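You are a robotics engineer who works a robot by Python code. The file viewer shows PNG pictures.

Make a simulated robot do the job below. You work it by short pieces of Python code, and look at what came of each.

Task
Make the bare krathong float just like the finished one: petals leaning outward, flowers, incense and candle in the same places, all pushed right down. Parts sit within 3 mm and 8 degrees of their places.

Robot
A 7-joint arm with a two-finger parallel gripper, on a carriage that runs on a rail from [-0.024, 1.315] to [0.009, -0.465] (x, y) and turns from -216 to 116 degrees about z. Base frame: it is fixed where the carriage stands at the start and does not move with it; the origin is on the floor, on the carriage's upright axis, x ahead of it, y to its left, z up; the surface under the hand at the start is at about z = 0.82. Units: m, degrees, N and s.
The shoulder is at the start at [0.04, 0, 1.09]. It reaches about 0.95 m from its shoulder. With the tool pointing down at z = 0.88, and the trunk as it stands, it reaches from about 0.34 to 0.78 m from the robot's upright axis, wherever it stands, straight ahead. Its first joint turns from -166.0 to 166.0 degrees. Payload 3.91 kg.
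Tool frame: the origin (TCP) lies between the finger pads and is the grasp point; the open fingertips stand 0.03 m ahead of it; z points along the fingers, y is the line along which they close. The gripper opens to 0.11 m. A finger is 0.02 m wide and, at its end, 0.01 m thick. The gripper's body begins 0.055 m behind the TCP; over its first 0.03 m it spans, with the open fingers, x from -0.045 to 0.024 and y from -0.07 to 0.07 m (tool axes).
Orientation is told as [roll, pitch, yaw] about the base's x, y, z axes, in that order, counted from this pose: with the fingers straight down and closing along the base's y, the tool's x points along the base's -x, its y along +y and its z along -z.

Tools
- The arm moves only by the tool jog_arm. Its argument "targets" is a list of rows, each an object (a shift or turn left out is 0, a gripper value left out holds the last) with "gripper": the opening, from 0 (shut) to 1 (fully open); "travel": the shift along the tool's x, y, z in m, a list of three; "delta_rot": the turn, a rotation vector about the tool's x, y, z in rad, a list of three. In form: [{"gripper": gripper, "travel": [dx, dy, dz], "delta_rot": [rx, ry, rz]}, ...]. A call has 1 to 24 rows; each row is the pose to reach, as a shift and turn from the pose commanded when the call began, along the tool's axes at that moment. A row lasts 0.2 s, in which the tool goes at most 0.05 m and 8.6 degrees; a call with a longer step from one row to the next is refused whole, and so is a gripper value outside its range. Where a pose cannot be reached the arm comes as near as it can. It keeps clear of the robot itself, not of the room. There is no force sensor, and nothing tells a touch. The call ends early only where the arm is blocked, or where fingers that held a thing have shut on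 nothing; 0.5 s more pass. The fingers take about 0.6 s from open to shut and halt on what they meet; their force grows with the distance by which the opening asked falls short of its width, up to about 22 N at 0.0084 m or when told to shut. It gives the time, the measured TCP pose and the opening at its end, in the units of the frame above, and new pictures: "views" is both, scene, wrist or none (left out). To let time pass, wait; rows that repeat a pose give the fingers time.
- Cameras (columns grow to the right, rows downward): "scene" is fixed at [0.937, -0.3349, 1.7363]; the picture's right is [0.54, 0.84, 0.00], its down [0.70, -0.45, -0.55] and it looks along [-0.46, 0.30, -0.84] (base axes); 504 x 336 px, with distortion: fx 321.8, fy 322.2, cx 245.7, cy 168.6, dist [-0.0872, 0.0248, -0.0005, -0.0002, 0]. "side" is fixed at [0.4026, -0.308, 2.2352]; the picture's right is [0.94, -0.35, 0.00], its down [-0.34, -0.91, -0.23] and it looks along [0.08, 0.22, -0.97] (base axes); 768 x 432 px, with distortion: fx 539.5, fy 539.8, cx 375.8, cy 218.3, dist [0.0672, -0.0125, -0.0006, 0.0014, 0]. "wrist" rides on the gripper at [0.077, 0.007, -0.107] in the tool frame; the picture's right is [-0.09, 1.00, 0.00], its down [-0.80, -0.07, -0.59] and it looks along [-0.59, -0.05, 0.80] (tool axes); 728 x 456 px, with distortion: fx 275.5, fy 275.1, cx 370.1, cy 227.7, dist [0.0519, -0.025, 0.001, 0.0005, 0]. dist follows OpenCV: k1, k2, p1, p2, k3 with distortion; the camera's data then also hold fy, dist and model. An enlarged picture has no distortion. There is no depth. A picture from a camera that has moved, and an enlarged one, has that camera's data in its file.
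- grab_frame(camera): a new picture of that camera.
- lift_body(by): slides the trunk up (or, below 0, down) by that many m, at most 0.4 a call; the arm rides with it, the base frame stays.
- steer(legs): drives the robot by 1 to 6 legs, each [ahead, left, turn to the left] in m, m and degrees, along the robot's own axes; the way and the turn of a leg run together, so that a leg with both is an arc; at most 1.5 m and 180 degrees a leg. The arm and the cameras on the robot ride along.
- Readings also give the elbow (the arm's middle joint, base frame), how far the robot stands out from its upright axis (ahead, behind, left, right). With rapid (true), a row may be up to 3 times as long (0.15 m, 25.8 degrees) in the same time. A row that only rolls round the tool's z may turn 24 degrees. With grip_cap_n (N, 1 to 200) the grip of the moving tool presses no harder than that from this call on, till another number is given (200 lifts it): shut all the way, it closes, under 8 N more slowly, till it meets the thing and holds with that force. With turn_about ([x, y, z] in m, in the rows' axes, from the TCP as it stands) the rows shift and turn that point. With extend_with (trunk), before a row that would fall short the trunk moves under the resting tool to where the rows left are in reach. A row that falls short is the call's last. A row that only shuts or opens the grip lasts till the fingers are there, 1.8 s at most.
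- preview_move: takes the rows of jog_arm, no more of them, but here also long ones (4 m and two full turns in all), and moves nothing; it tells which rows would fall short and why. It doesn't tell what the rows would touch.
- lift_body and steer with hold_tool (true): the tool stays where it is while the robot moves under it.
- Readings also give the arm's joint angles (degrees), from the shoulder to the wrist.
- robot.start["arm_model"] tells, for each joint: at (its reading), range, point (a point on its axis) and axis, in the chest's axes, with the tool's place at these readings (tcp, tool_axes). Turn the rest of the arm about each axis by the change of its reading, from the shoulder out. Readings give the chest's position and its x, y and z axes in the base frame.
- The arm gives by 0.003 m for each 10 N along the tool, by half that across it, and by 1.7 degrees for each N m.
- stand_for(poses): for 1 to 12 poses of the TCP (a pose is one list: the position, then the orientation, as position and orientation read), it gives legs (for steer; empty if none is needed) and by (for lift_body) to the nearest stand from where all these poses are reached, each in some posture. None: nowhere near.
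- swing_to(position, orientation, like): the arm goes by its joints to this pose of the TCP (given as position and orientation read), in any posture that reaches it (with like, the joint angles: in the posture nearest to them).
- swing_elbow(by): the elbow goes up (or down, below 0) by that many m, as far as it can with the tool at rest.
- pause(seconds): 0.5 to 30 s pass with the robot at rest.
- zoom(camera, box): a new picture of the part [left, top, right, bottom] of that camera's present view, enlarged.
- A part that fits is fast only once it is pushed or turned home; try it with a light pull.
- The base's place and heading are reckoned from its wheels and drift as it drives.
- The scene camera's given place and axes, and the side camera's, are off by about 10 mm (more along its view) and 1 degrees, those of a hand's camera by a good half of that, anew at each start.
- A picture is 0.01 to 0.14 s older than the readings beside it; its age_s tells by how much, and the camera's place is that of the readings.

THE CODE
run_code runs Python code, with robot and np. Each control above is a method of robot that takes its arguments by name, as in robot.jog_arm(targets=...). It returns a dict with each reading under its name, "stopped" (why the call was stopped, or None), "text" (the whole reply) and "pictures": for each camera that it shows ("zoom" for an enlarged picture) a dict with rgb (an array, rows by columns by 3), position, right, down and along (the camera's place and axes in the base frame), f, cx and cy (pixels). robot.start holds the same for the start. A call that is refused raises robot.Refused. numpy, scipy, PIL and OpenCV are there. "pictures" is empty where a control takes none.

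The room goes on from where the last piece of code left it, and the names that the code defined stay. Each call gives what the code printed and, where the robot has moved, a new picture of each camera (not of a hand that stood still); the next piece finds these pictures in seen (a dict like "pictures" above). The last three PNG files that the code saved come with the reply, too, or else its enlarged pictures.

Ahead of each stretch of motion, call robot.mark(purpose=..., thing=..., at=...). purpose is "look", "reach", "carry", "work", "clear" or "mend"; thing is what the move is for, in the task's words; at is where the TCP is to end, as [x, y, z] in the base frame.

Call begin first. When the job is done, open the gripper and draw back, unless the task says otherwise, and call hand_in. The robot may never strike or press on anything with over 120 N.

Request:
begin()

```text
The code runs in /workdir/runs/start0.
clock: 0.0
position: [0.3902, -0.143, 1.1357]
orientation: [0.0, 0.0, 0.0]
finger_gap: 0.1101
joint angles: [22.3, 0.2, 0.1, 116.6, 0.0, 63.2, -22.2]
elbow: [0.0738, -0.0128, 1.4697]
trunk travel left (down, up): [-0.535, 0.055]
robot x, y, heading: [0.0003, -0.001, -0.0]
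stands out: [0.443, 0.209, 1.527, 0.677]
chest position: [0.001, 0.0003, 1.0903]
chest axes: [[1.0, 0.0, 0.0], [0.0, 1.0, 0.0], [0.0, 0.0, 1.0]]
at 0 s; pictures: scene, wrist, side
```

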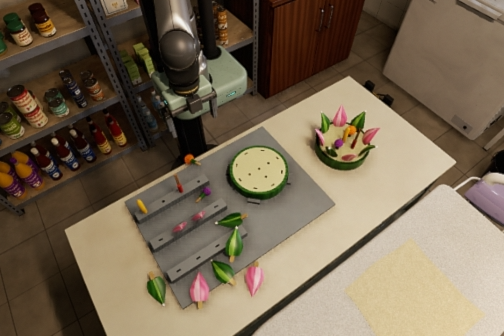

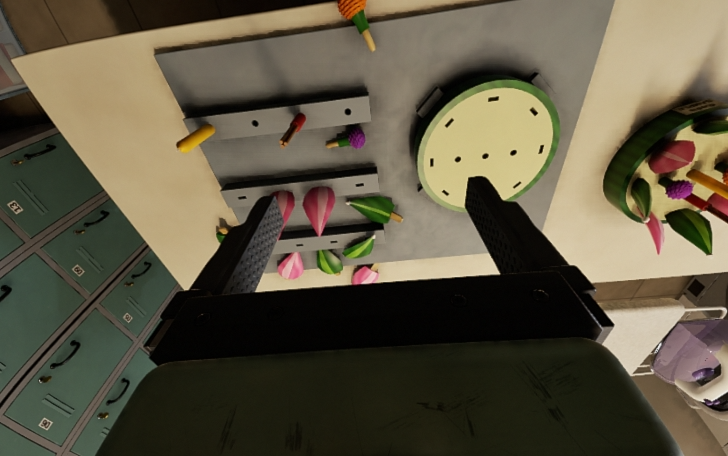

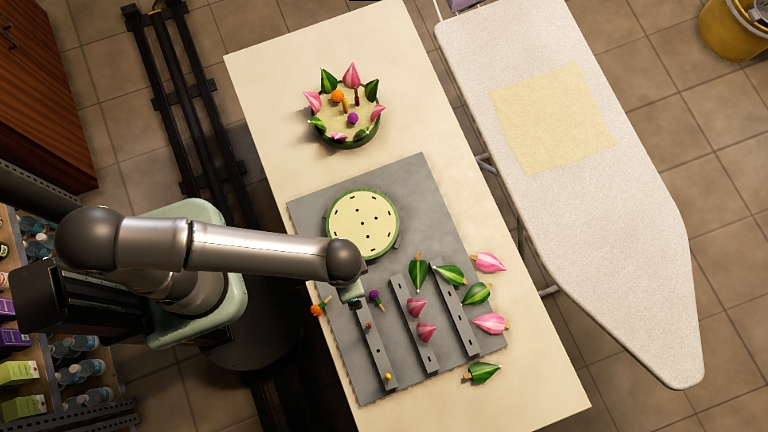

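```python
print(robot.start.keys())
for k,v in robot.start.items():
    if k!='pictures': print(k,v)
for c,p in robot.start['pictures'].items():
    print(c,{k:(v if k!='rgb' else v.shape) for k,v in p.items()})
z1=robot.zoom(camera='side',box=[290,50,400,160])
z2=robot.zoom(camera='scene',box=[305,95,390,180])
z3=robot.zoom(camera='wrist',box=[588,90,728,270])
print({k:(v if k!='rgb' else v.shape) for k,v in z1['pictures']['zoom'].items()}, z1['text'])
```

```text
dict_keys(['stopped', 'text', 'clock', 'position', 'orientation', 'finger_gap', 'joint angles', 'elbow', 'trunk travel left (down, up)', 'robot x, y, heading', 'stands out', 'chest position', 'chest axes', 'pictures', 'arm_model'])
stopped None
text clock: 0.0
position: [0.3902, -0.143, 1.1357]
orientation: [0.0, 0.0, 0.0]
finger_gap: 0.1101
joint angles: [22.3, 0.2, 0.1, 116.6, 0.0, 63.2, -22.2]
elbow: [0.0738, -0.0128, 1.4697]
trunk travel left (down, up): [-0.535, 0.055]
robot x, y, heading: [0.0003, -0.001, -0.0]
stands out: [0.443, 0.209, 1.527, 0.677]
chest position: [0.001, 0.0003, 1.0903]
chest axes: [[1.0, 0.0, 0.0], [0.0, 1.0, 0.0], [0.0, 0.0, 1.0]]
clock 0.0
position [0.3902, -0.143, 1.1357]
orientation [0.0, 0.0, 0.0]
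finger_gap 0.1101
joint angles [22.3, 0.2, 0.1, 116.6, 0.0, 63.2, -22.2]
elbow [0.0738, -0.0128, 1.4697]
trunk travel left (down, up) [-0.535, 0.055]
robot x, y, heading [0.0003, -0.001, -0.0]
stands out [0.443, 0.209, 1.527, 0.677]
chest position [0.001, 0.0003, 1.0903]
chest axes [[1.0, 0.0, 0.0], [0.0, 1.0, 0.0], [0.0, 0.0, 1.0]]
arm_model {'at': [22.25, 0.18, 0.09, 116.6, -0.01, 63.22, -22.17], 'range': [[-164.0, 164.0], [-84.0, 118.0], [-147.0, 147.0], [2.0, 147.0], [-164.0, 164.0], [-115.0, 115.0], [-172.0, 172.0]], 'point': [[0.04, 0.0, -0.16], [0.04, 0.0, 0.0], [0.0403, -0.0001, 0.114], [0.0761, -0.0147, 0.3799], [0.1871, -0.0599, 0.3617], [0.3895, -0.1424, 0.2514], [0.3895, -0.1424, 0.1814]], 'axis': [[0.0, 0.0, -1.0], [0.3787, 0.9255, 0.0], [0.0029, -0.0012, 1.0], [0.3773, 0.9261, 0.0], [0.8267, -0.3368, -0.4507], [0.3772, 0.9261, -0.0001], [-0.0001, 0.0, -1.0]], 'slides': [False, False, False, False, False, False, False], 'tcp': [0.3895, -0.1424, 0.0464], 'tool_axes': [[-1.0, -0.0001, 0.0001], [-0.0001, 1.0, 0.0], [-0.0001, 0.0, -1.0]]}
scene {'position': array([ 0.937 , -0.3349,  1.7363]), 'right': array([0.5417, 0.8406, 0.    ]), 'down': array([ 0.7028, -0.4529, -0.5485]), 'along': array([-0.4611,  0.2971, -0.8361]), 'f': 321.8, 'cx': 245.7, 'cy': 168.6, 'fy': 322.2, 'dist': array([-0.0872,  0.0248, -0.0005, -0.0002,  0.    ]), 'model': 'radial', 'age_s': 0.075, 'rgb': (336, 504, 3)}
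wrist {'position': array([ 0.3117, -0.1363,  1.2436]), 'right': array([8.830e-02, 9.961e-01, 1.000e-04]), 'down': array([ 0.8015, -0.0711,  0.5938]), 'along': array([ 0.5915, -0.0523, -0.8047]), 'f': 275.5, 'cx': 370.1, 'cy': 227.7, 'fy': 275.1, 'dist': array([ 0.0519, -0.025 ,  0.001 ,  0.0005,  0.    ]), 'model': 'radial', 'age_s': 0.066, 'rgb': (456, 728, 3)}
side {'position': array([ 0.4026, -0.308 ,  2.2352]), 'right': array([ 0.936 , -0.3519,  0.    ]), 'down': array([-0.3423, -0.9105, -0.2319]), 'along': array([ 0.0816,  0.217 , -0.9727]), 'f': 539.5, 'cx': 375.8, 'cy': 218.3, 'fy': 539.8, 'dist': array([ 0.0672, -0.0125, -0.0006,  0.0014,  0.    ]), 'model': 'radial', 'age_s': 0.09, 'rgb': (432, 768, 3)}
{'position': array([ 0.4026, -0.308 ,  2.2352]), 'right': array([ 0.936 , -0.3519,  0.    ]), 'down': array([-0.3423, -0.9105, -0.2319]), 'along': array([ 0.0816,  0.217 , -0.9727]), 'f': 2155.8, 'cx': 506.7, 'cy': 667.4, 'age_s': 0.09, 'rgb': (435, 768, 3)} 4.00 times; it has an f, cx and cy of its own
at 0 s; pictures: 002_zoom.png, 003_zoom.png, 004_zoom.png
```

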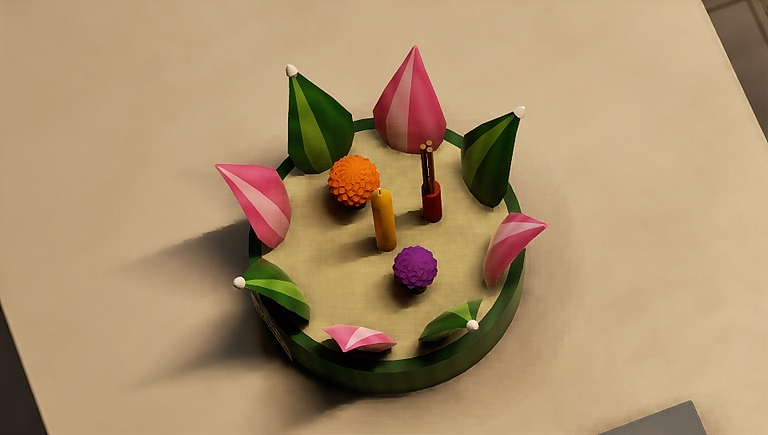

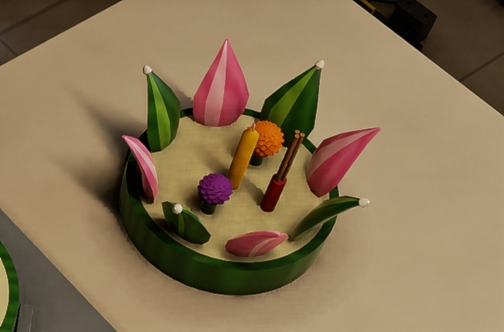

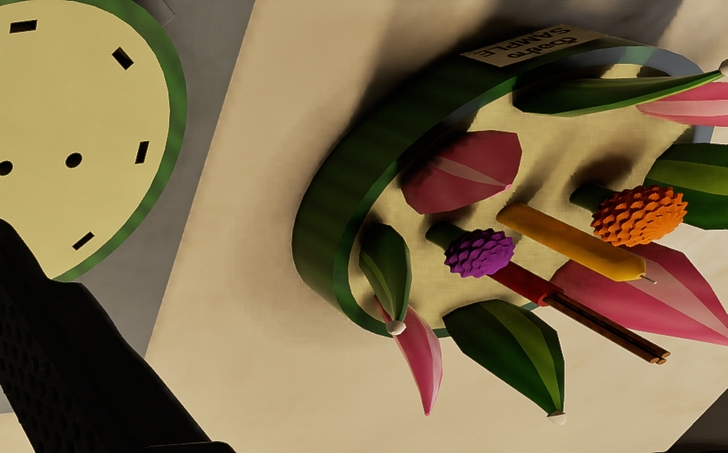

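```python
Z={'side_s':z1['pictures']['zoom'],'scene_s':z2['pictures']['zoom'],'wrist_s':z3['pictures']['zoom']}
def zm(name,c,box):
    r=robot.zoom(camera=c,box=box); Z[name]=r['pictures']['zoom']; print(name,r['text']); return Z[name]
zm('side_b','side',[315,178,410,270])
zm('side_p','side',[380,240,520,350])
zm('side_q','side',[300,280,440,395])
```

```text
side_b 4.74 times; it has an f, cx and cy of its own
side_p 3.97 times; it has an f, cx and cy of its own
side_q 3.82 times; it has an f, cx and cy of its own
at 0 s; pictures: 005_zoom.png, 006_zoom.png, 007_zoom.png
```

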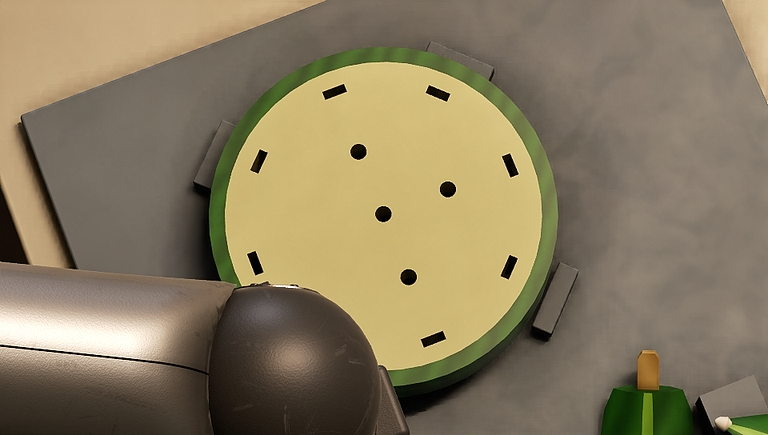

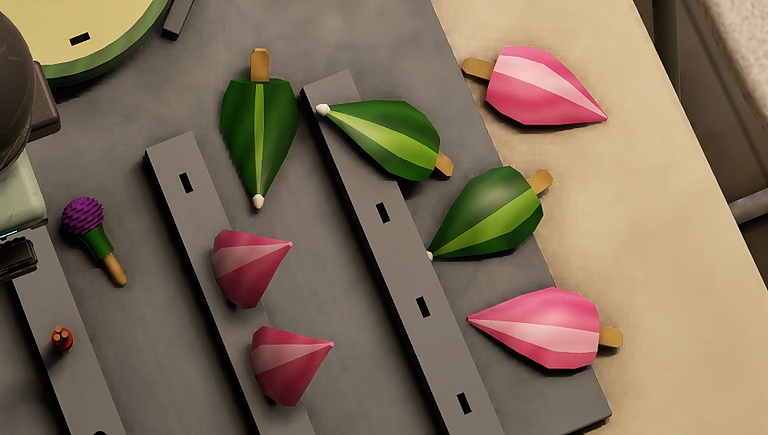

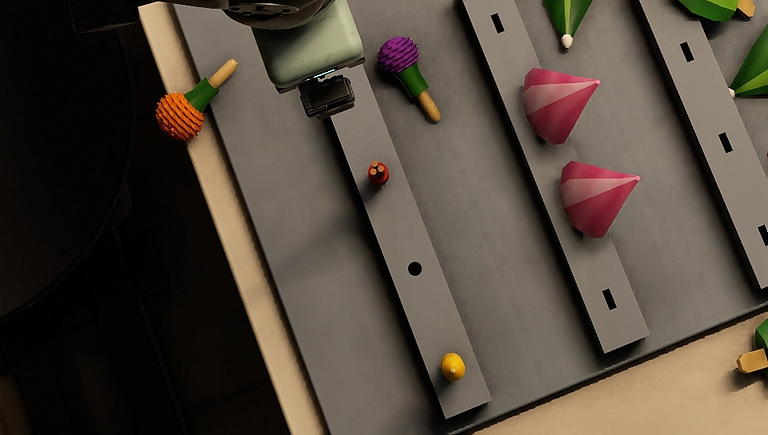

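```python
zm('scene_b','scene',[220,138,300,210])
zm('scene_p','scene',[140,200,275,315])
zm('scene_q','scene',[125,145,235,245])
```

```text
scene_b 4.59 times; it has an f, cx and cy of its own
scene_p 2.79 times; it has an f, cx and cy of its own
scene_q 3.27 times; it has an f, cx and cy of its own
at 0 s; pictures: 008_zoom.png, 009_zoom.png, 010_zoom.png
```

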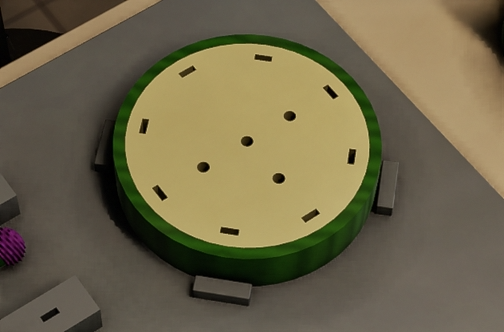

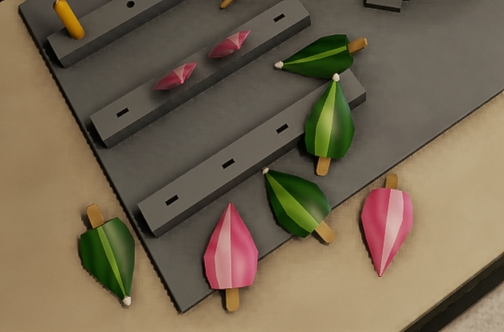

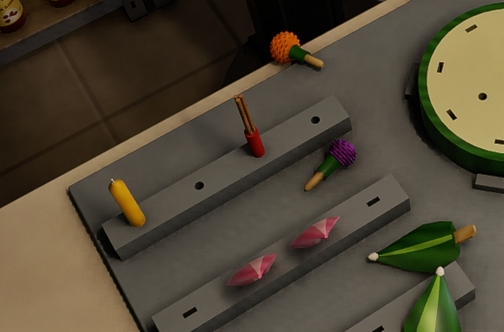

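```python
zm('w0_b','wrist',[405,65,575,220])
zm('w0_p','wrist',[250,175,420,290])
zm('w0_q','wrist',[170,0,400,165])
```

```text
w0_b 2.96 times; it has an f, cx and cy of its own
w0_p 3.95 times; it has an f, cx and cy of its own
w0_q 2.81 times; it has an f, cx and cy of its own
at 0 s; pictures: 011_zoom.png, 012_zoom.png, 013_zoom.png
```

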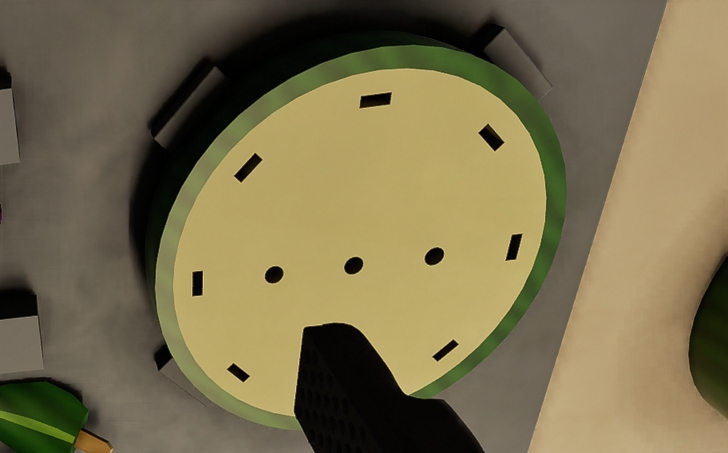

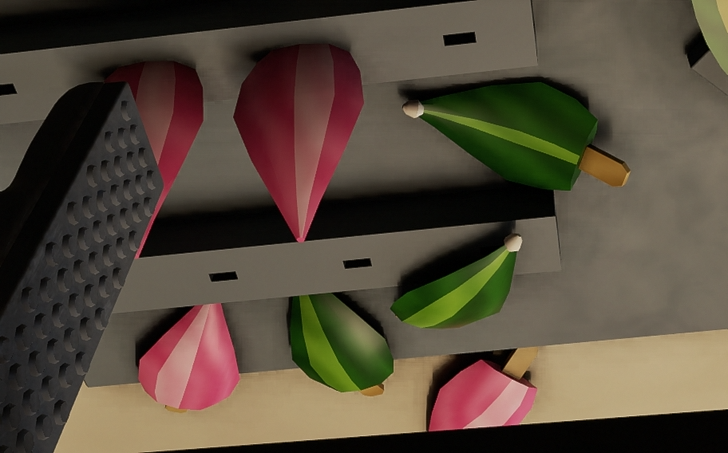

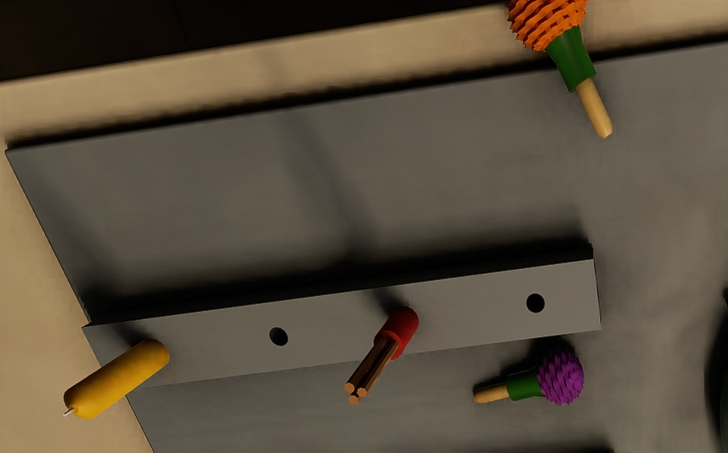

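```python
import cv2, os, pickle
from PIL import Image, ImageDraw
from scipy.spatial.transform import Rotation as Rot
from scipy.optimize import least_squares
from scipy import ndimage as ndi
np.set_printoptions(precision=4,suppress=True,linewidth=160)
def camR(p):
    R=np.array([p['right'],p['down'],p['along']]).T
    u,s,vt=np.linalg.svd(R); return u@vt
def norm_xy(p,uv):
    uv=np.atleast_2d(np.array(uv,float))
    if 'dist' in p and p['dist'] is not None:
        K=np.array([[p['f'],0,p['cx']],[0,p.get('fy',p['f']),p['cy']],[0,0,1]])
        return cv2.undistortPoints(uv.reshape(-1,1,2),K,np.array(p['dist'],float)).reshape(-1,2)
    return np.c_[(uv[:,0]-p['cx'])/p['f'],(uv[:,1]-p['cy'])/p.get('fy',p['f'])]
def darkblobs(p,thr=0.45,amin=20,amax=4000):
    im=p['rgb'].astype(float); g=im[...,0]*0.5+im[...,1]*0.5
    hsv=cv2.cvtColor(p['rgb'],cv2.COLOR_RGB2HSV)
    m=(hsv[...,0]>18)&(hsv[...,0]<34)&(hsv[...,1]>70)&(hsv[...,2]>110)
    l,n=ndi.label(m); 
    k=np.argmax(np.bincount(l.ravel())[1:])+1
    top=l==k; fill=ndi.binary_fill_holes(top)
    ref=np.median(g[top])
    d=fill&(g<ref*0.62)
    l,n=ndi.label(d); out=[]
    for i in range(1,n+1):
        mm=l==i; a=mm.sum()
        if amin<a<amax:
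            ys,xs=np.nonzero(mm); out.append((xs.mean(),ys.mean(),a))
    return np.array(out)
for k in ['side_b','scene_b','w0_b']:
    print(k,{a:b for a,b in Z[k].items() if a!='rgb'}); print(darkblobs(Z[k]))
print(os.listdir('.'))
```

```text
side_b {'position': array([ 0.4026, -0.308 ,  2.2352]), 'right': array([ 0.936 , -0.3519,  0.    ]), 'down': array([-0.3423, -0.9105, -0.2319]), 'along': array([ 0.0816,  0.217 , -0.9727]), 'f': 2556.0, 'cx': 446.9, 'cy': 190.5, 'age_s': 0.09}
[[334.1675  91.3959 197.    ]
 [437.4513  92.9077 195.    ]
 [358.01   151.3284 201.    ]
 [258.5297 161.0644 202.    ]
 [509.8276 164.8473 203.    ]
 [447.3515 188.7921 202.    ]
 [382.8564 213.5297 202.    ]
 [254.8086 262.5646 209.    ]
 [508.686  266.715  207.    ]
 [408.2524 276.6143 210.    ]
 [432.9213 338.7731 216.    ]]
scene_b {'position': array([ 0.937 , -0.3349,  1.7363]), 'right': array([0.5417, 0.8406, 0.    ]), 'down': array([ 0.7028, -0.4529, -0.5485]), 'along': array([-0.4611,  0.2971, -0.8361]), 'f': 1477.6, 'cx': 185.9, 'cy': 140.9, 'age_s': 0.075}
[[262.6437  57.4828  87.    ]
 [186.9535  71.186   86.    ]
 [330.0222  91.5     90.    ]
 [289.5    115.5957  94.    ]
 [143.602  125.8061  98.    ]
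 [246.59   140.84   100.    ]
 [351.3137 155.9412 102.    ]
 [203.     166.6176 102.    ]
 [278.4762 177.9524 105.    ]
 [159.3333 192.2762 105.    ]
 [310.4135 215.0962 104.    ]
 [229.0179 230.6786 112.    ]]
w0_b {'position': array([ 0.3117, -0.1363,  1.2436]), 'right': array([0.0883, 0.9961, 0.0001]), 'down': array([ 0.8015, -0.0711,  0.5938]), 'along': array([ 0.5915, -0.0523, -0.8047]), 'f': 816.4, 'cx': 15.8, 'cy': 476.1, 'age_s': 0.066}
[[375.0027  99.8197 366.    ]
 [490.8822 137.1088 331.    ]
 [247.6889 167.2603 315.    ]
 [513.5211 246.6054 261.    ]
 [433.9261 255.8016 257.    ]
 [353.2767 265.1383 253.    ]
 [273.6466 274.2289 249.    ]
 [197.2362 283.1969 254.    ]
 [445.1045 349.9154 201.    ]
 [237.9688 372.2656 192.    ]]
['now.json', '.link', '.new', '.mark', '.shown', 'printed.txt', 'pics']
at 0 s; pictures: none, as the robot has not moved
```

```python
def ray(p,uv):
    n=norm_xy(p,uv)[0]; d=camR(p)@np.r_[n,1]; return np.array(p['position'],float),d/np.linalg.norm(d)
def tri(rays):
    A=np.zeros((3,3));b=np.zeros(3)
    for o,d in rays:
        M=np.eye(3)-np.outer(d,d);A+=M;b+=M@o
    X=np.linalg.solve(A,b)
    return X,[np.linalg.norm(np.cross(X-o,d)) for o,d in rays]
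OBS={}
def add(pt,view,uv): OBS.setdefault(pt,{})[view]=np.array(uv[:2],float)
for n,uv in zip(['s90','s45','hN','s135','s0','hE','hC','s180','s315','hS','s270'],darkblobs(Z['side_b'])): add(n,'side_b',uv)
for n,uv in zip(['s135','s180','s90','hN','s225','hC','s45','hS','hE','s270','s0','s315'],darkblobs(Z['scene_b'])): add(n,'scene_b',uv)
for n,uv in zip(['s180','s135','s225','s90','hN','hC','hS','s270','s45','s315'],darkblobs(Z['w0_b'])): add(n,'w0_b',uv)
for n,o in OBS.items():
    X,e=tri([ray(Z[v],uv) for v,uv in o.items()]); print(n,X,np.array(e))
def zc(name,c,u,v,k=6):
    W,H={'side':(768,432),'scene':(504,336),'wrist':(728,456)}[c]
    w,h=W/k/2,H/k/2
    return zm(name,c,[max(0,u-w),max(0,v-h),min(W,u+w),min(H,v+h)])
zc('side_1','side',458,275); zc('side_2','side',460,320); zc('side_3','side',450,370)
```

```text
s90 [0.477  0.0807 0.8674] [0.0084 0.0035 0.006 ]
s45 [0.5302 0.0605 0.867 ] [0.0092 0.0037 0.0063]
hN [0.4781 0.0443 0.8665] [0.0087 0.0036 0.006 ]
s135 [0.425  0.0576 0.8669] [0.0079 0.0034 0.0057]
s0 [0.5562 0.0033 0.874 ] [0.0063 0.0063]
hE [0.5194 0.003  0.8719] [0.0061 0.0061]
hC [0.4792 0.0068 0.8658] [0.0089 0.0036 0.0059]
s180 [0.4046 0.0051 0.8651] [0.0082 0.0034 0.0055]
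s315 [ 0.5335 -0.0444  0.8652] [0.0098 0.004  0.006 ]
hS [ 0.4804 -0.0307  0.8649] [0.0093 0.0038 0.0058]
s270 [ 0.4814 -0.0674  0.8641] [0.0095 0.0039 0.0057]
s225 [ 0.4277 -0.0417  0.8621] [0.0008 0.0008]
side_1 6.04 times; it has an f, cx and cy of its own
side_2 6.04 times; it has an f, cx and cy of its own
side_3 6.04 times; it has an f, cx and cy of its own
at 0 s; pictures: 014_zoom.png, 015_zoom.png, 016_zoom.png
```

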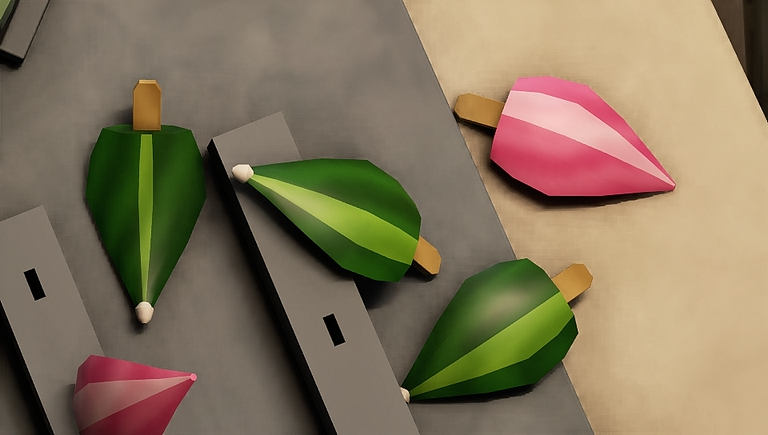

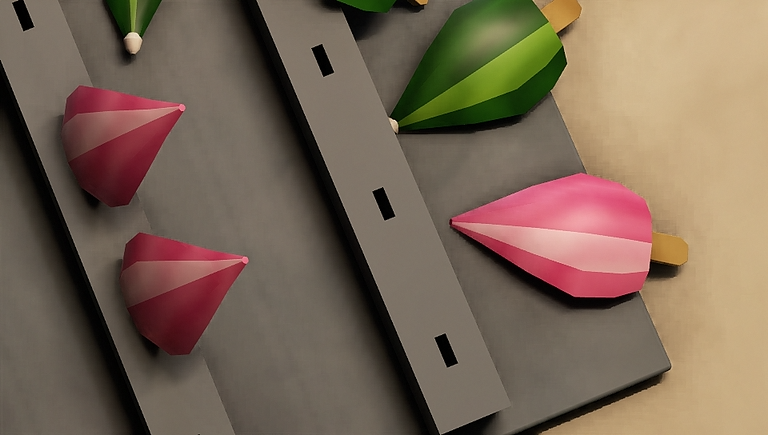

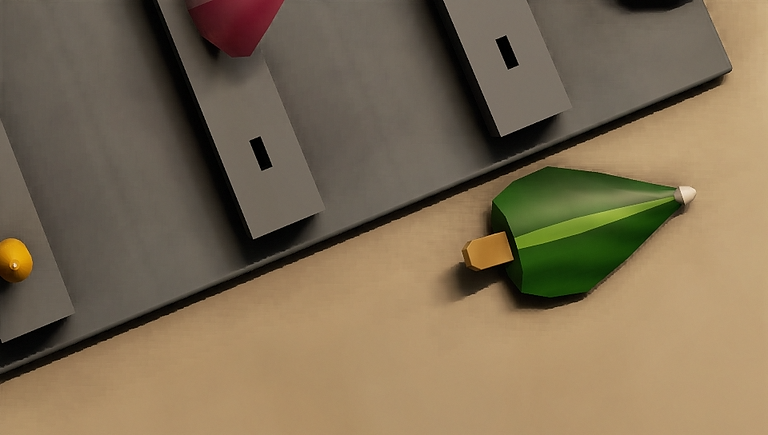

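```python
zc('side_s6','side',346,102); zc('side_4','side',345,305); zc('side_5','side',400,365); zc('side_b6','side',362,222)
zc('scene_1','scene',232,238); zc('scene_2','scene',228,282); zc('scene_3','scene',175,285); zc('scene_4','scene',190,178); zc('scene_5','scene',165,222)
zc('w0_1','wrist',365,232); zc('w0_2','wrist',300,225); zc('w0_3','wrist',330,128); zc('w0_4','wrist',220,135); zc('w0_5','wrist',355,38); zc('w0_s1','wrist',667,215); zc('w0_s2','wrist',667,150)
def crop(p,box,k=3,gain=1.0):
    im=p['rgb'] if isinstance(p,dict) else p
    l,t,r,b=[int(x) for x in box]
    c=im[max(t,0):b,max(l,0):r]
    c=cv2.resize(c,None,fx=k,fy=k,interpolation=cv2.INTER_CUBIC)
    if gain!=1: c=(255*(c/255.)**(1/gain)).astype(np.uint8)
    return c
def save(name,im): Image.fromarray(im).save(name)
save('a.png',crop(Z['side_s6'],[110,0,660,435],2.5,1.4))
save('b.png',crop(Z['scene_s'],[100,20,400,310],4,1.4))
save('c.png',np.vstack([crop(Z['w0_s2'],[0,0,728,453],1.5,1.4),crop(Z['w0_s1'],[0,0,728,453],1.5,1.4)]))
```

```text
side_s6 6.02 times; it has an f, cx and cy of its own
side_4 6.01 times; it has an f, cx and cy of its own
side_5 6.02 times; it has an f, cx and cy of its own
side_b6 6.01 times; it has an f, cx and cy of its own
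scene_1 5.83 times; it has an f, cx and cy of its own
scene_2 5.70 times; it has an f, cx and cy of its own
scene_3 5.60 times; it has an f, cx and cy of its own
scene_4 5.88 times; it has an f, cx and cy of its own
scene_5 5.78 times; it has an f, cx and cy of its own
w0_1 5.96 times; it has an f, cx and cy of its own
w0_2 5.96 times; it has an f, cx and cy of its own
w0_3 6.03 times; it has an f, cx and cy of its own
w0_4 6.00 times; it has an f, cx and cy of its own
w0_5 6.08 times; it has an f, cx and cy of its own
w0_s1 6.03 times; it has an f, cx and cy of its own
w0_s2 5.92 times; it has an f, cx and cy of its own
at 0 s; pictures: a.png, b.png, c.png
```

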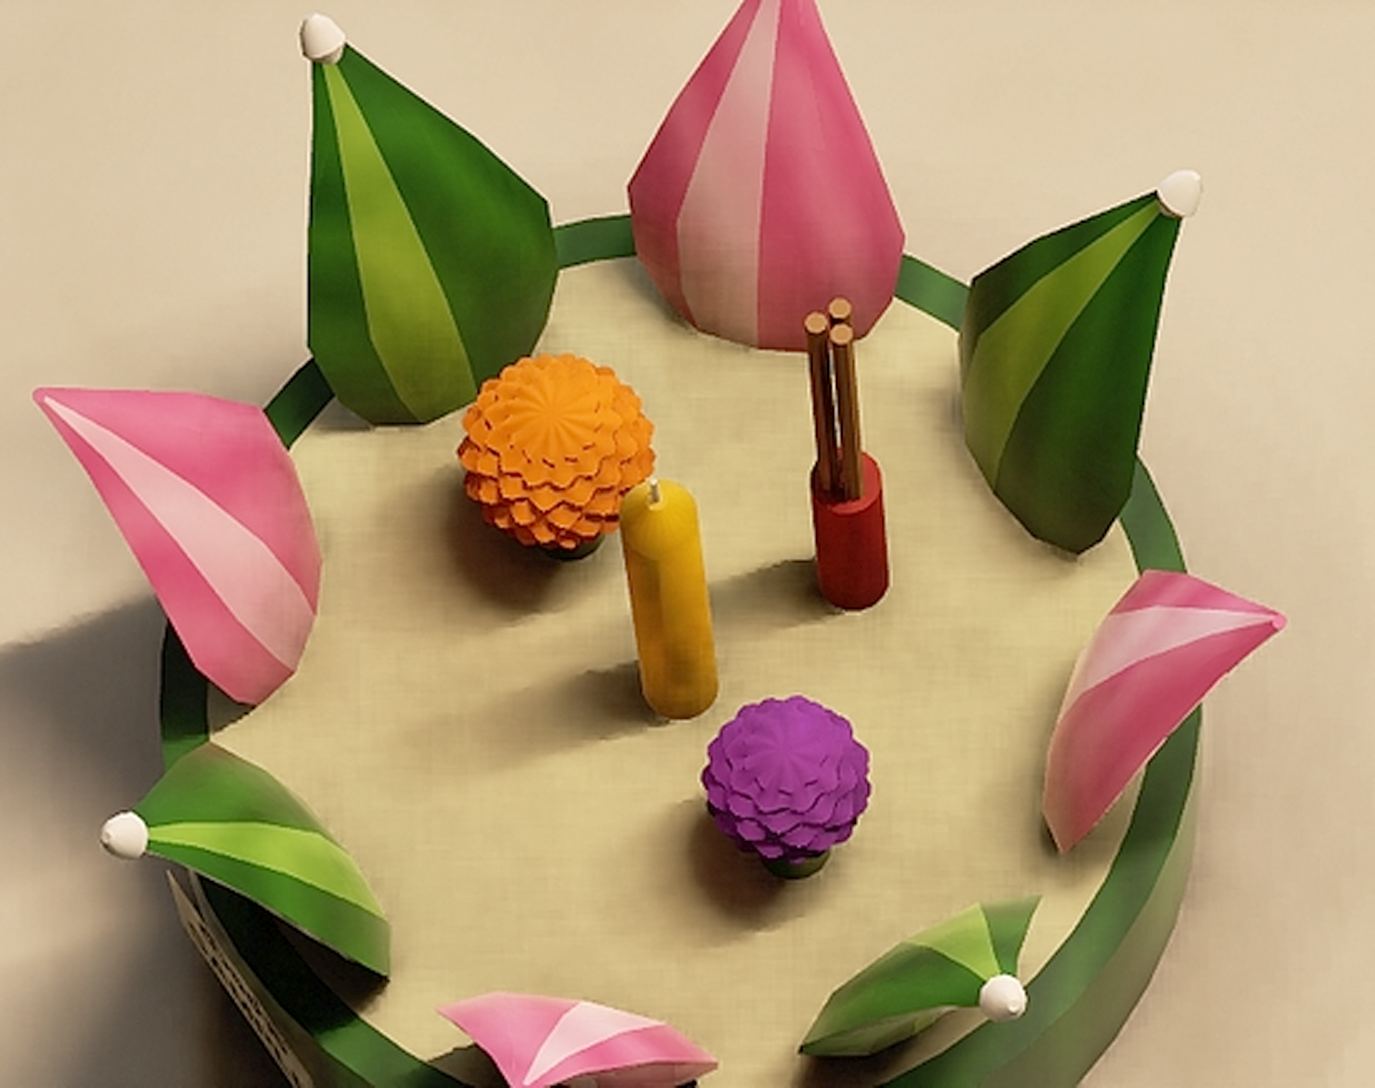

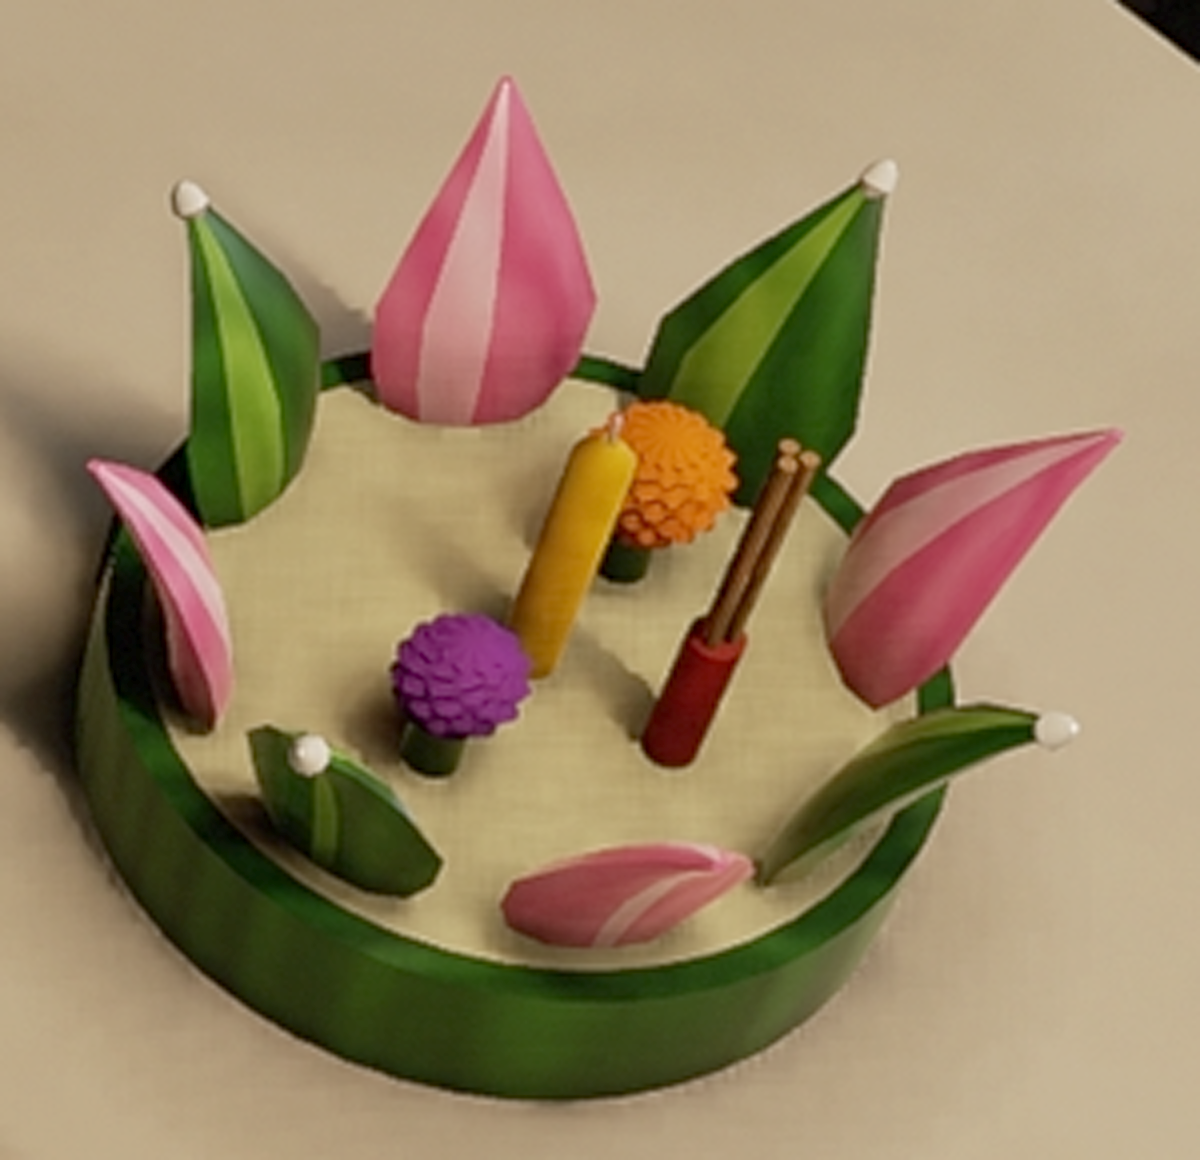

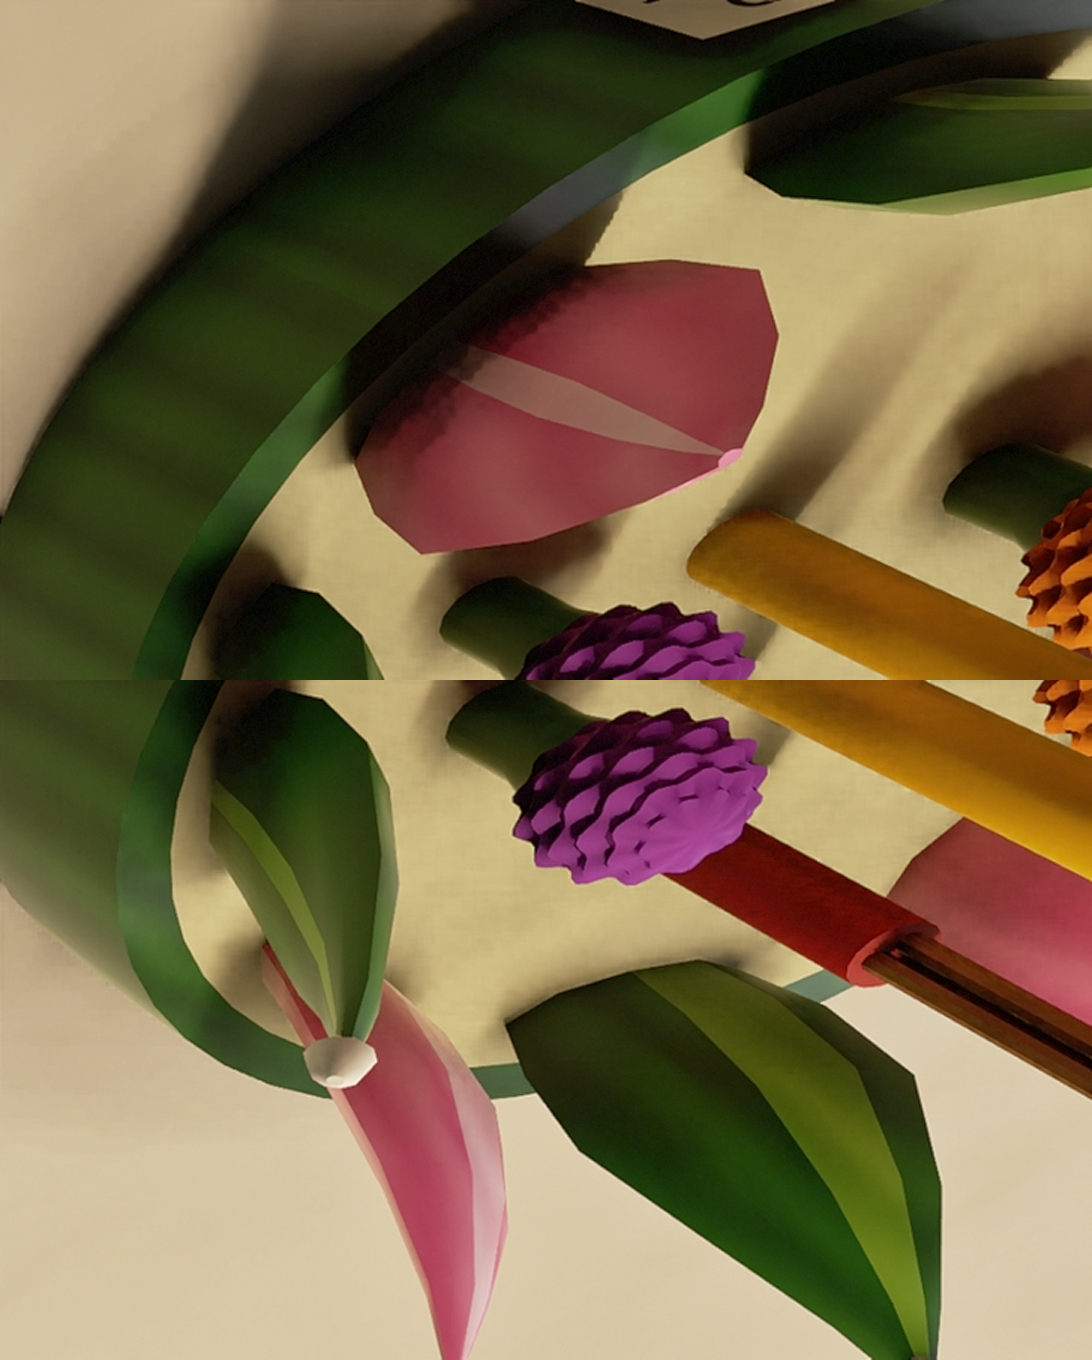

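```python
def pad(im,h,w): 
    o=np.zeros((h,w,3),np.uint8); o[:im.shape[0],:im.shape[1]]=im[:h,:w]; return o
def sheet(names,k=1.5,gain=1.4,cols=2):
    ims=[crop(Z[n],[0,0,2000,2000],k,gain) if isinstance(n,str) else n for n in names]
    h=max(i.shape[0] for i in ims); w=max(i.shape[1] for i in ims)
    ims=[pad(i,h,w) for i in ims]
    while len(ims)%cols: ims.append(np.zeros((h,w,3),np.uint8))
    return np.vstack([np.hstack(ims[i:i+cols]) for i in range(0,len(ims),cols)])
save('a.png',sheet(['scene_1','scene_2','scene_3','scene_4','scene_5']))
save('b.png',sheet(['w0_1','w0_2','w0_3','w0_4','w0_5'],1))
save('c.png',sheet(['side_4','side_5'],1.5,cols=1))
```

```text
at 0 s; pictures: a.png, b.png, c.png
```

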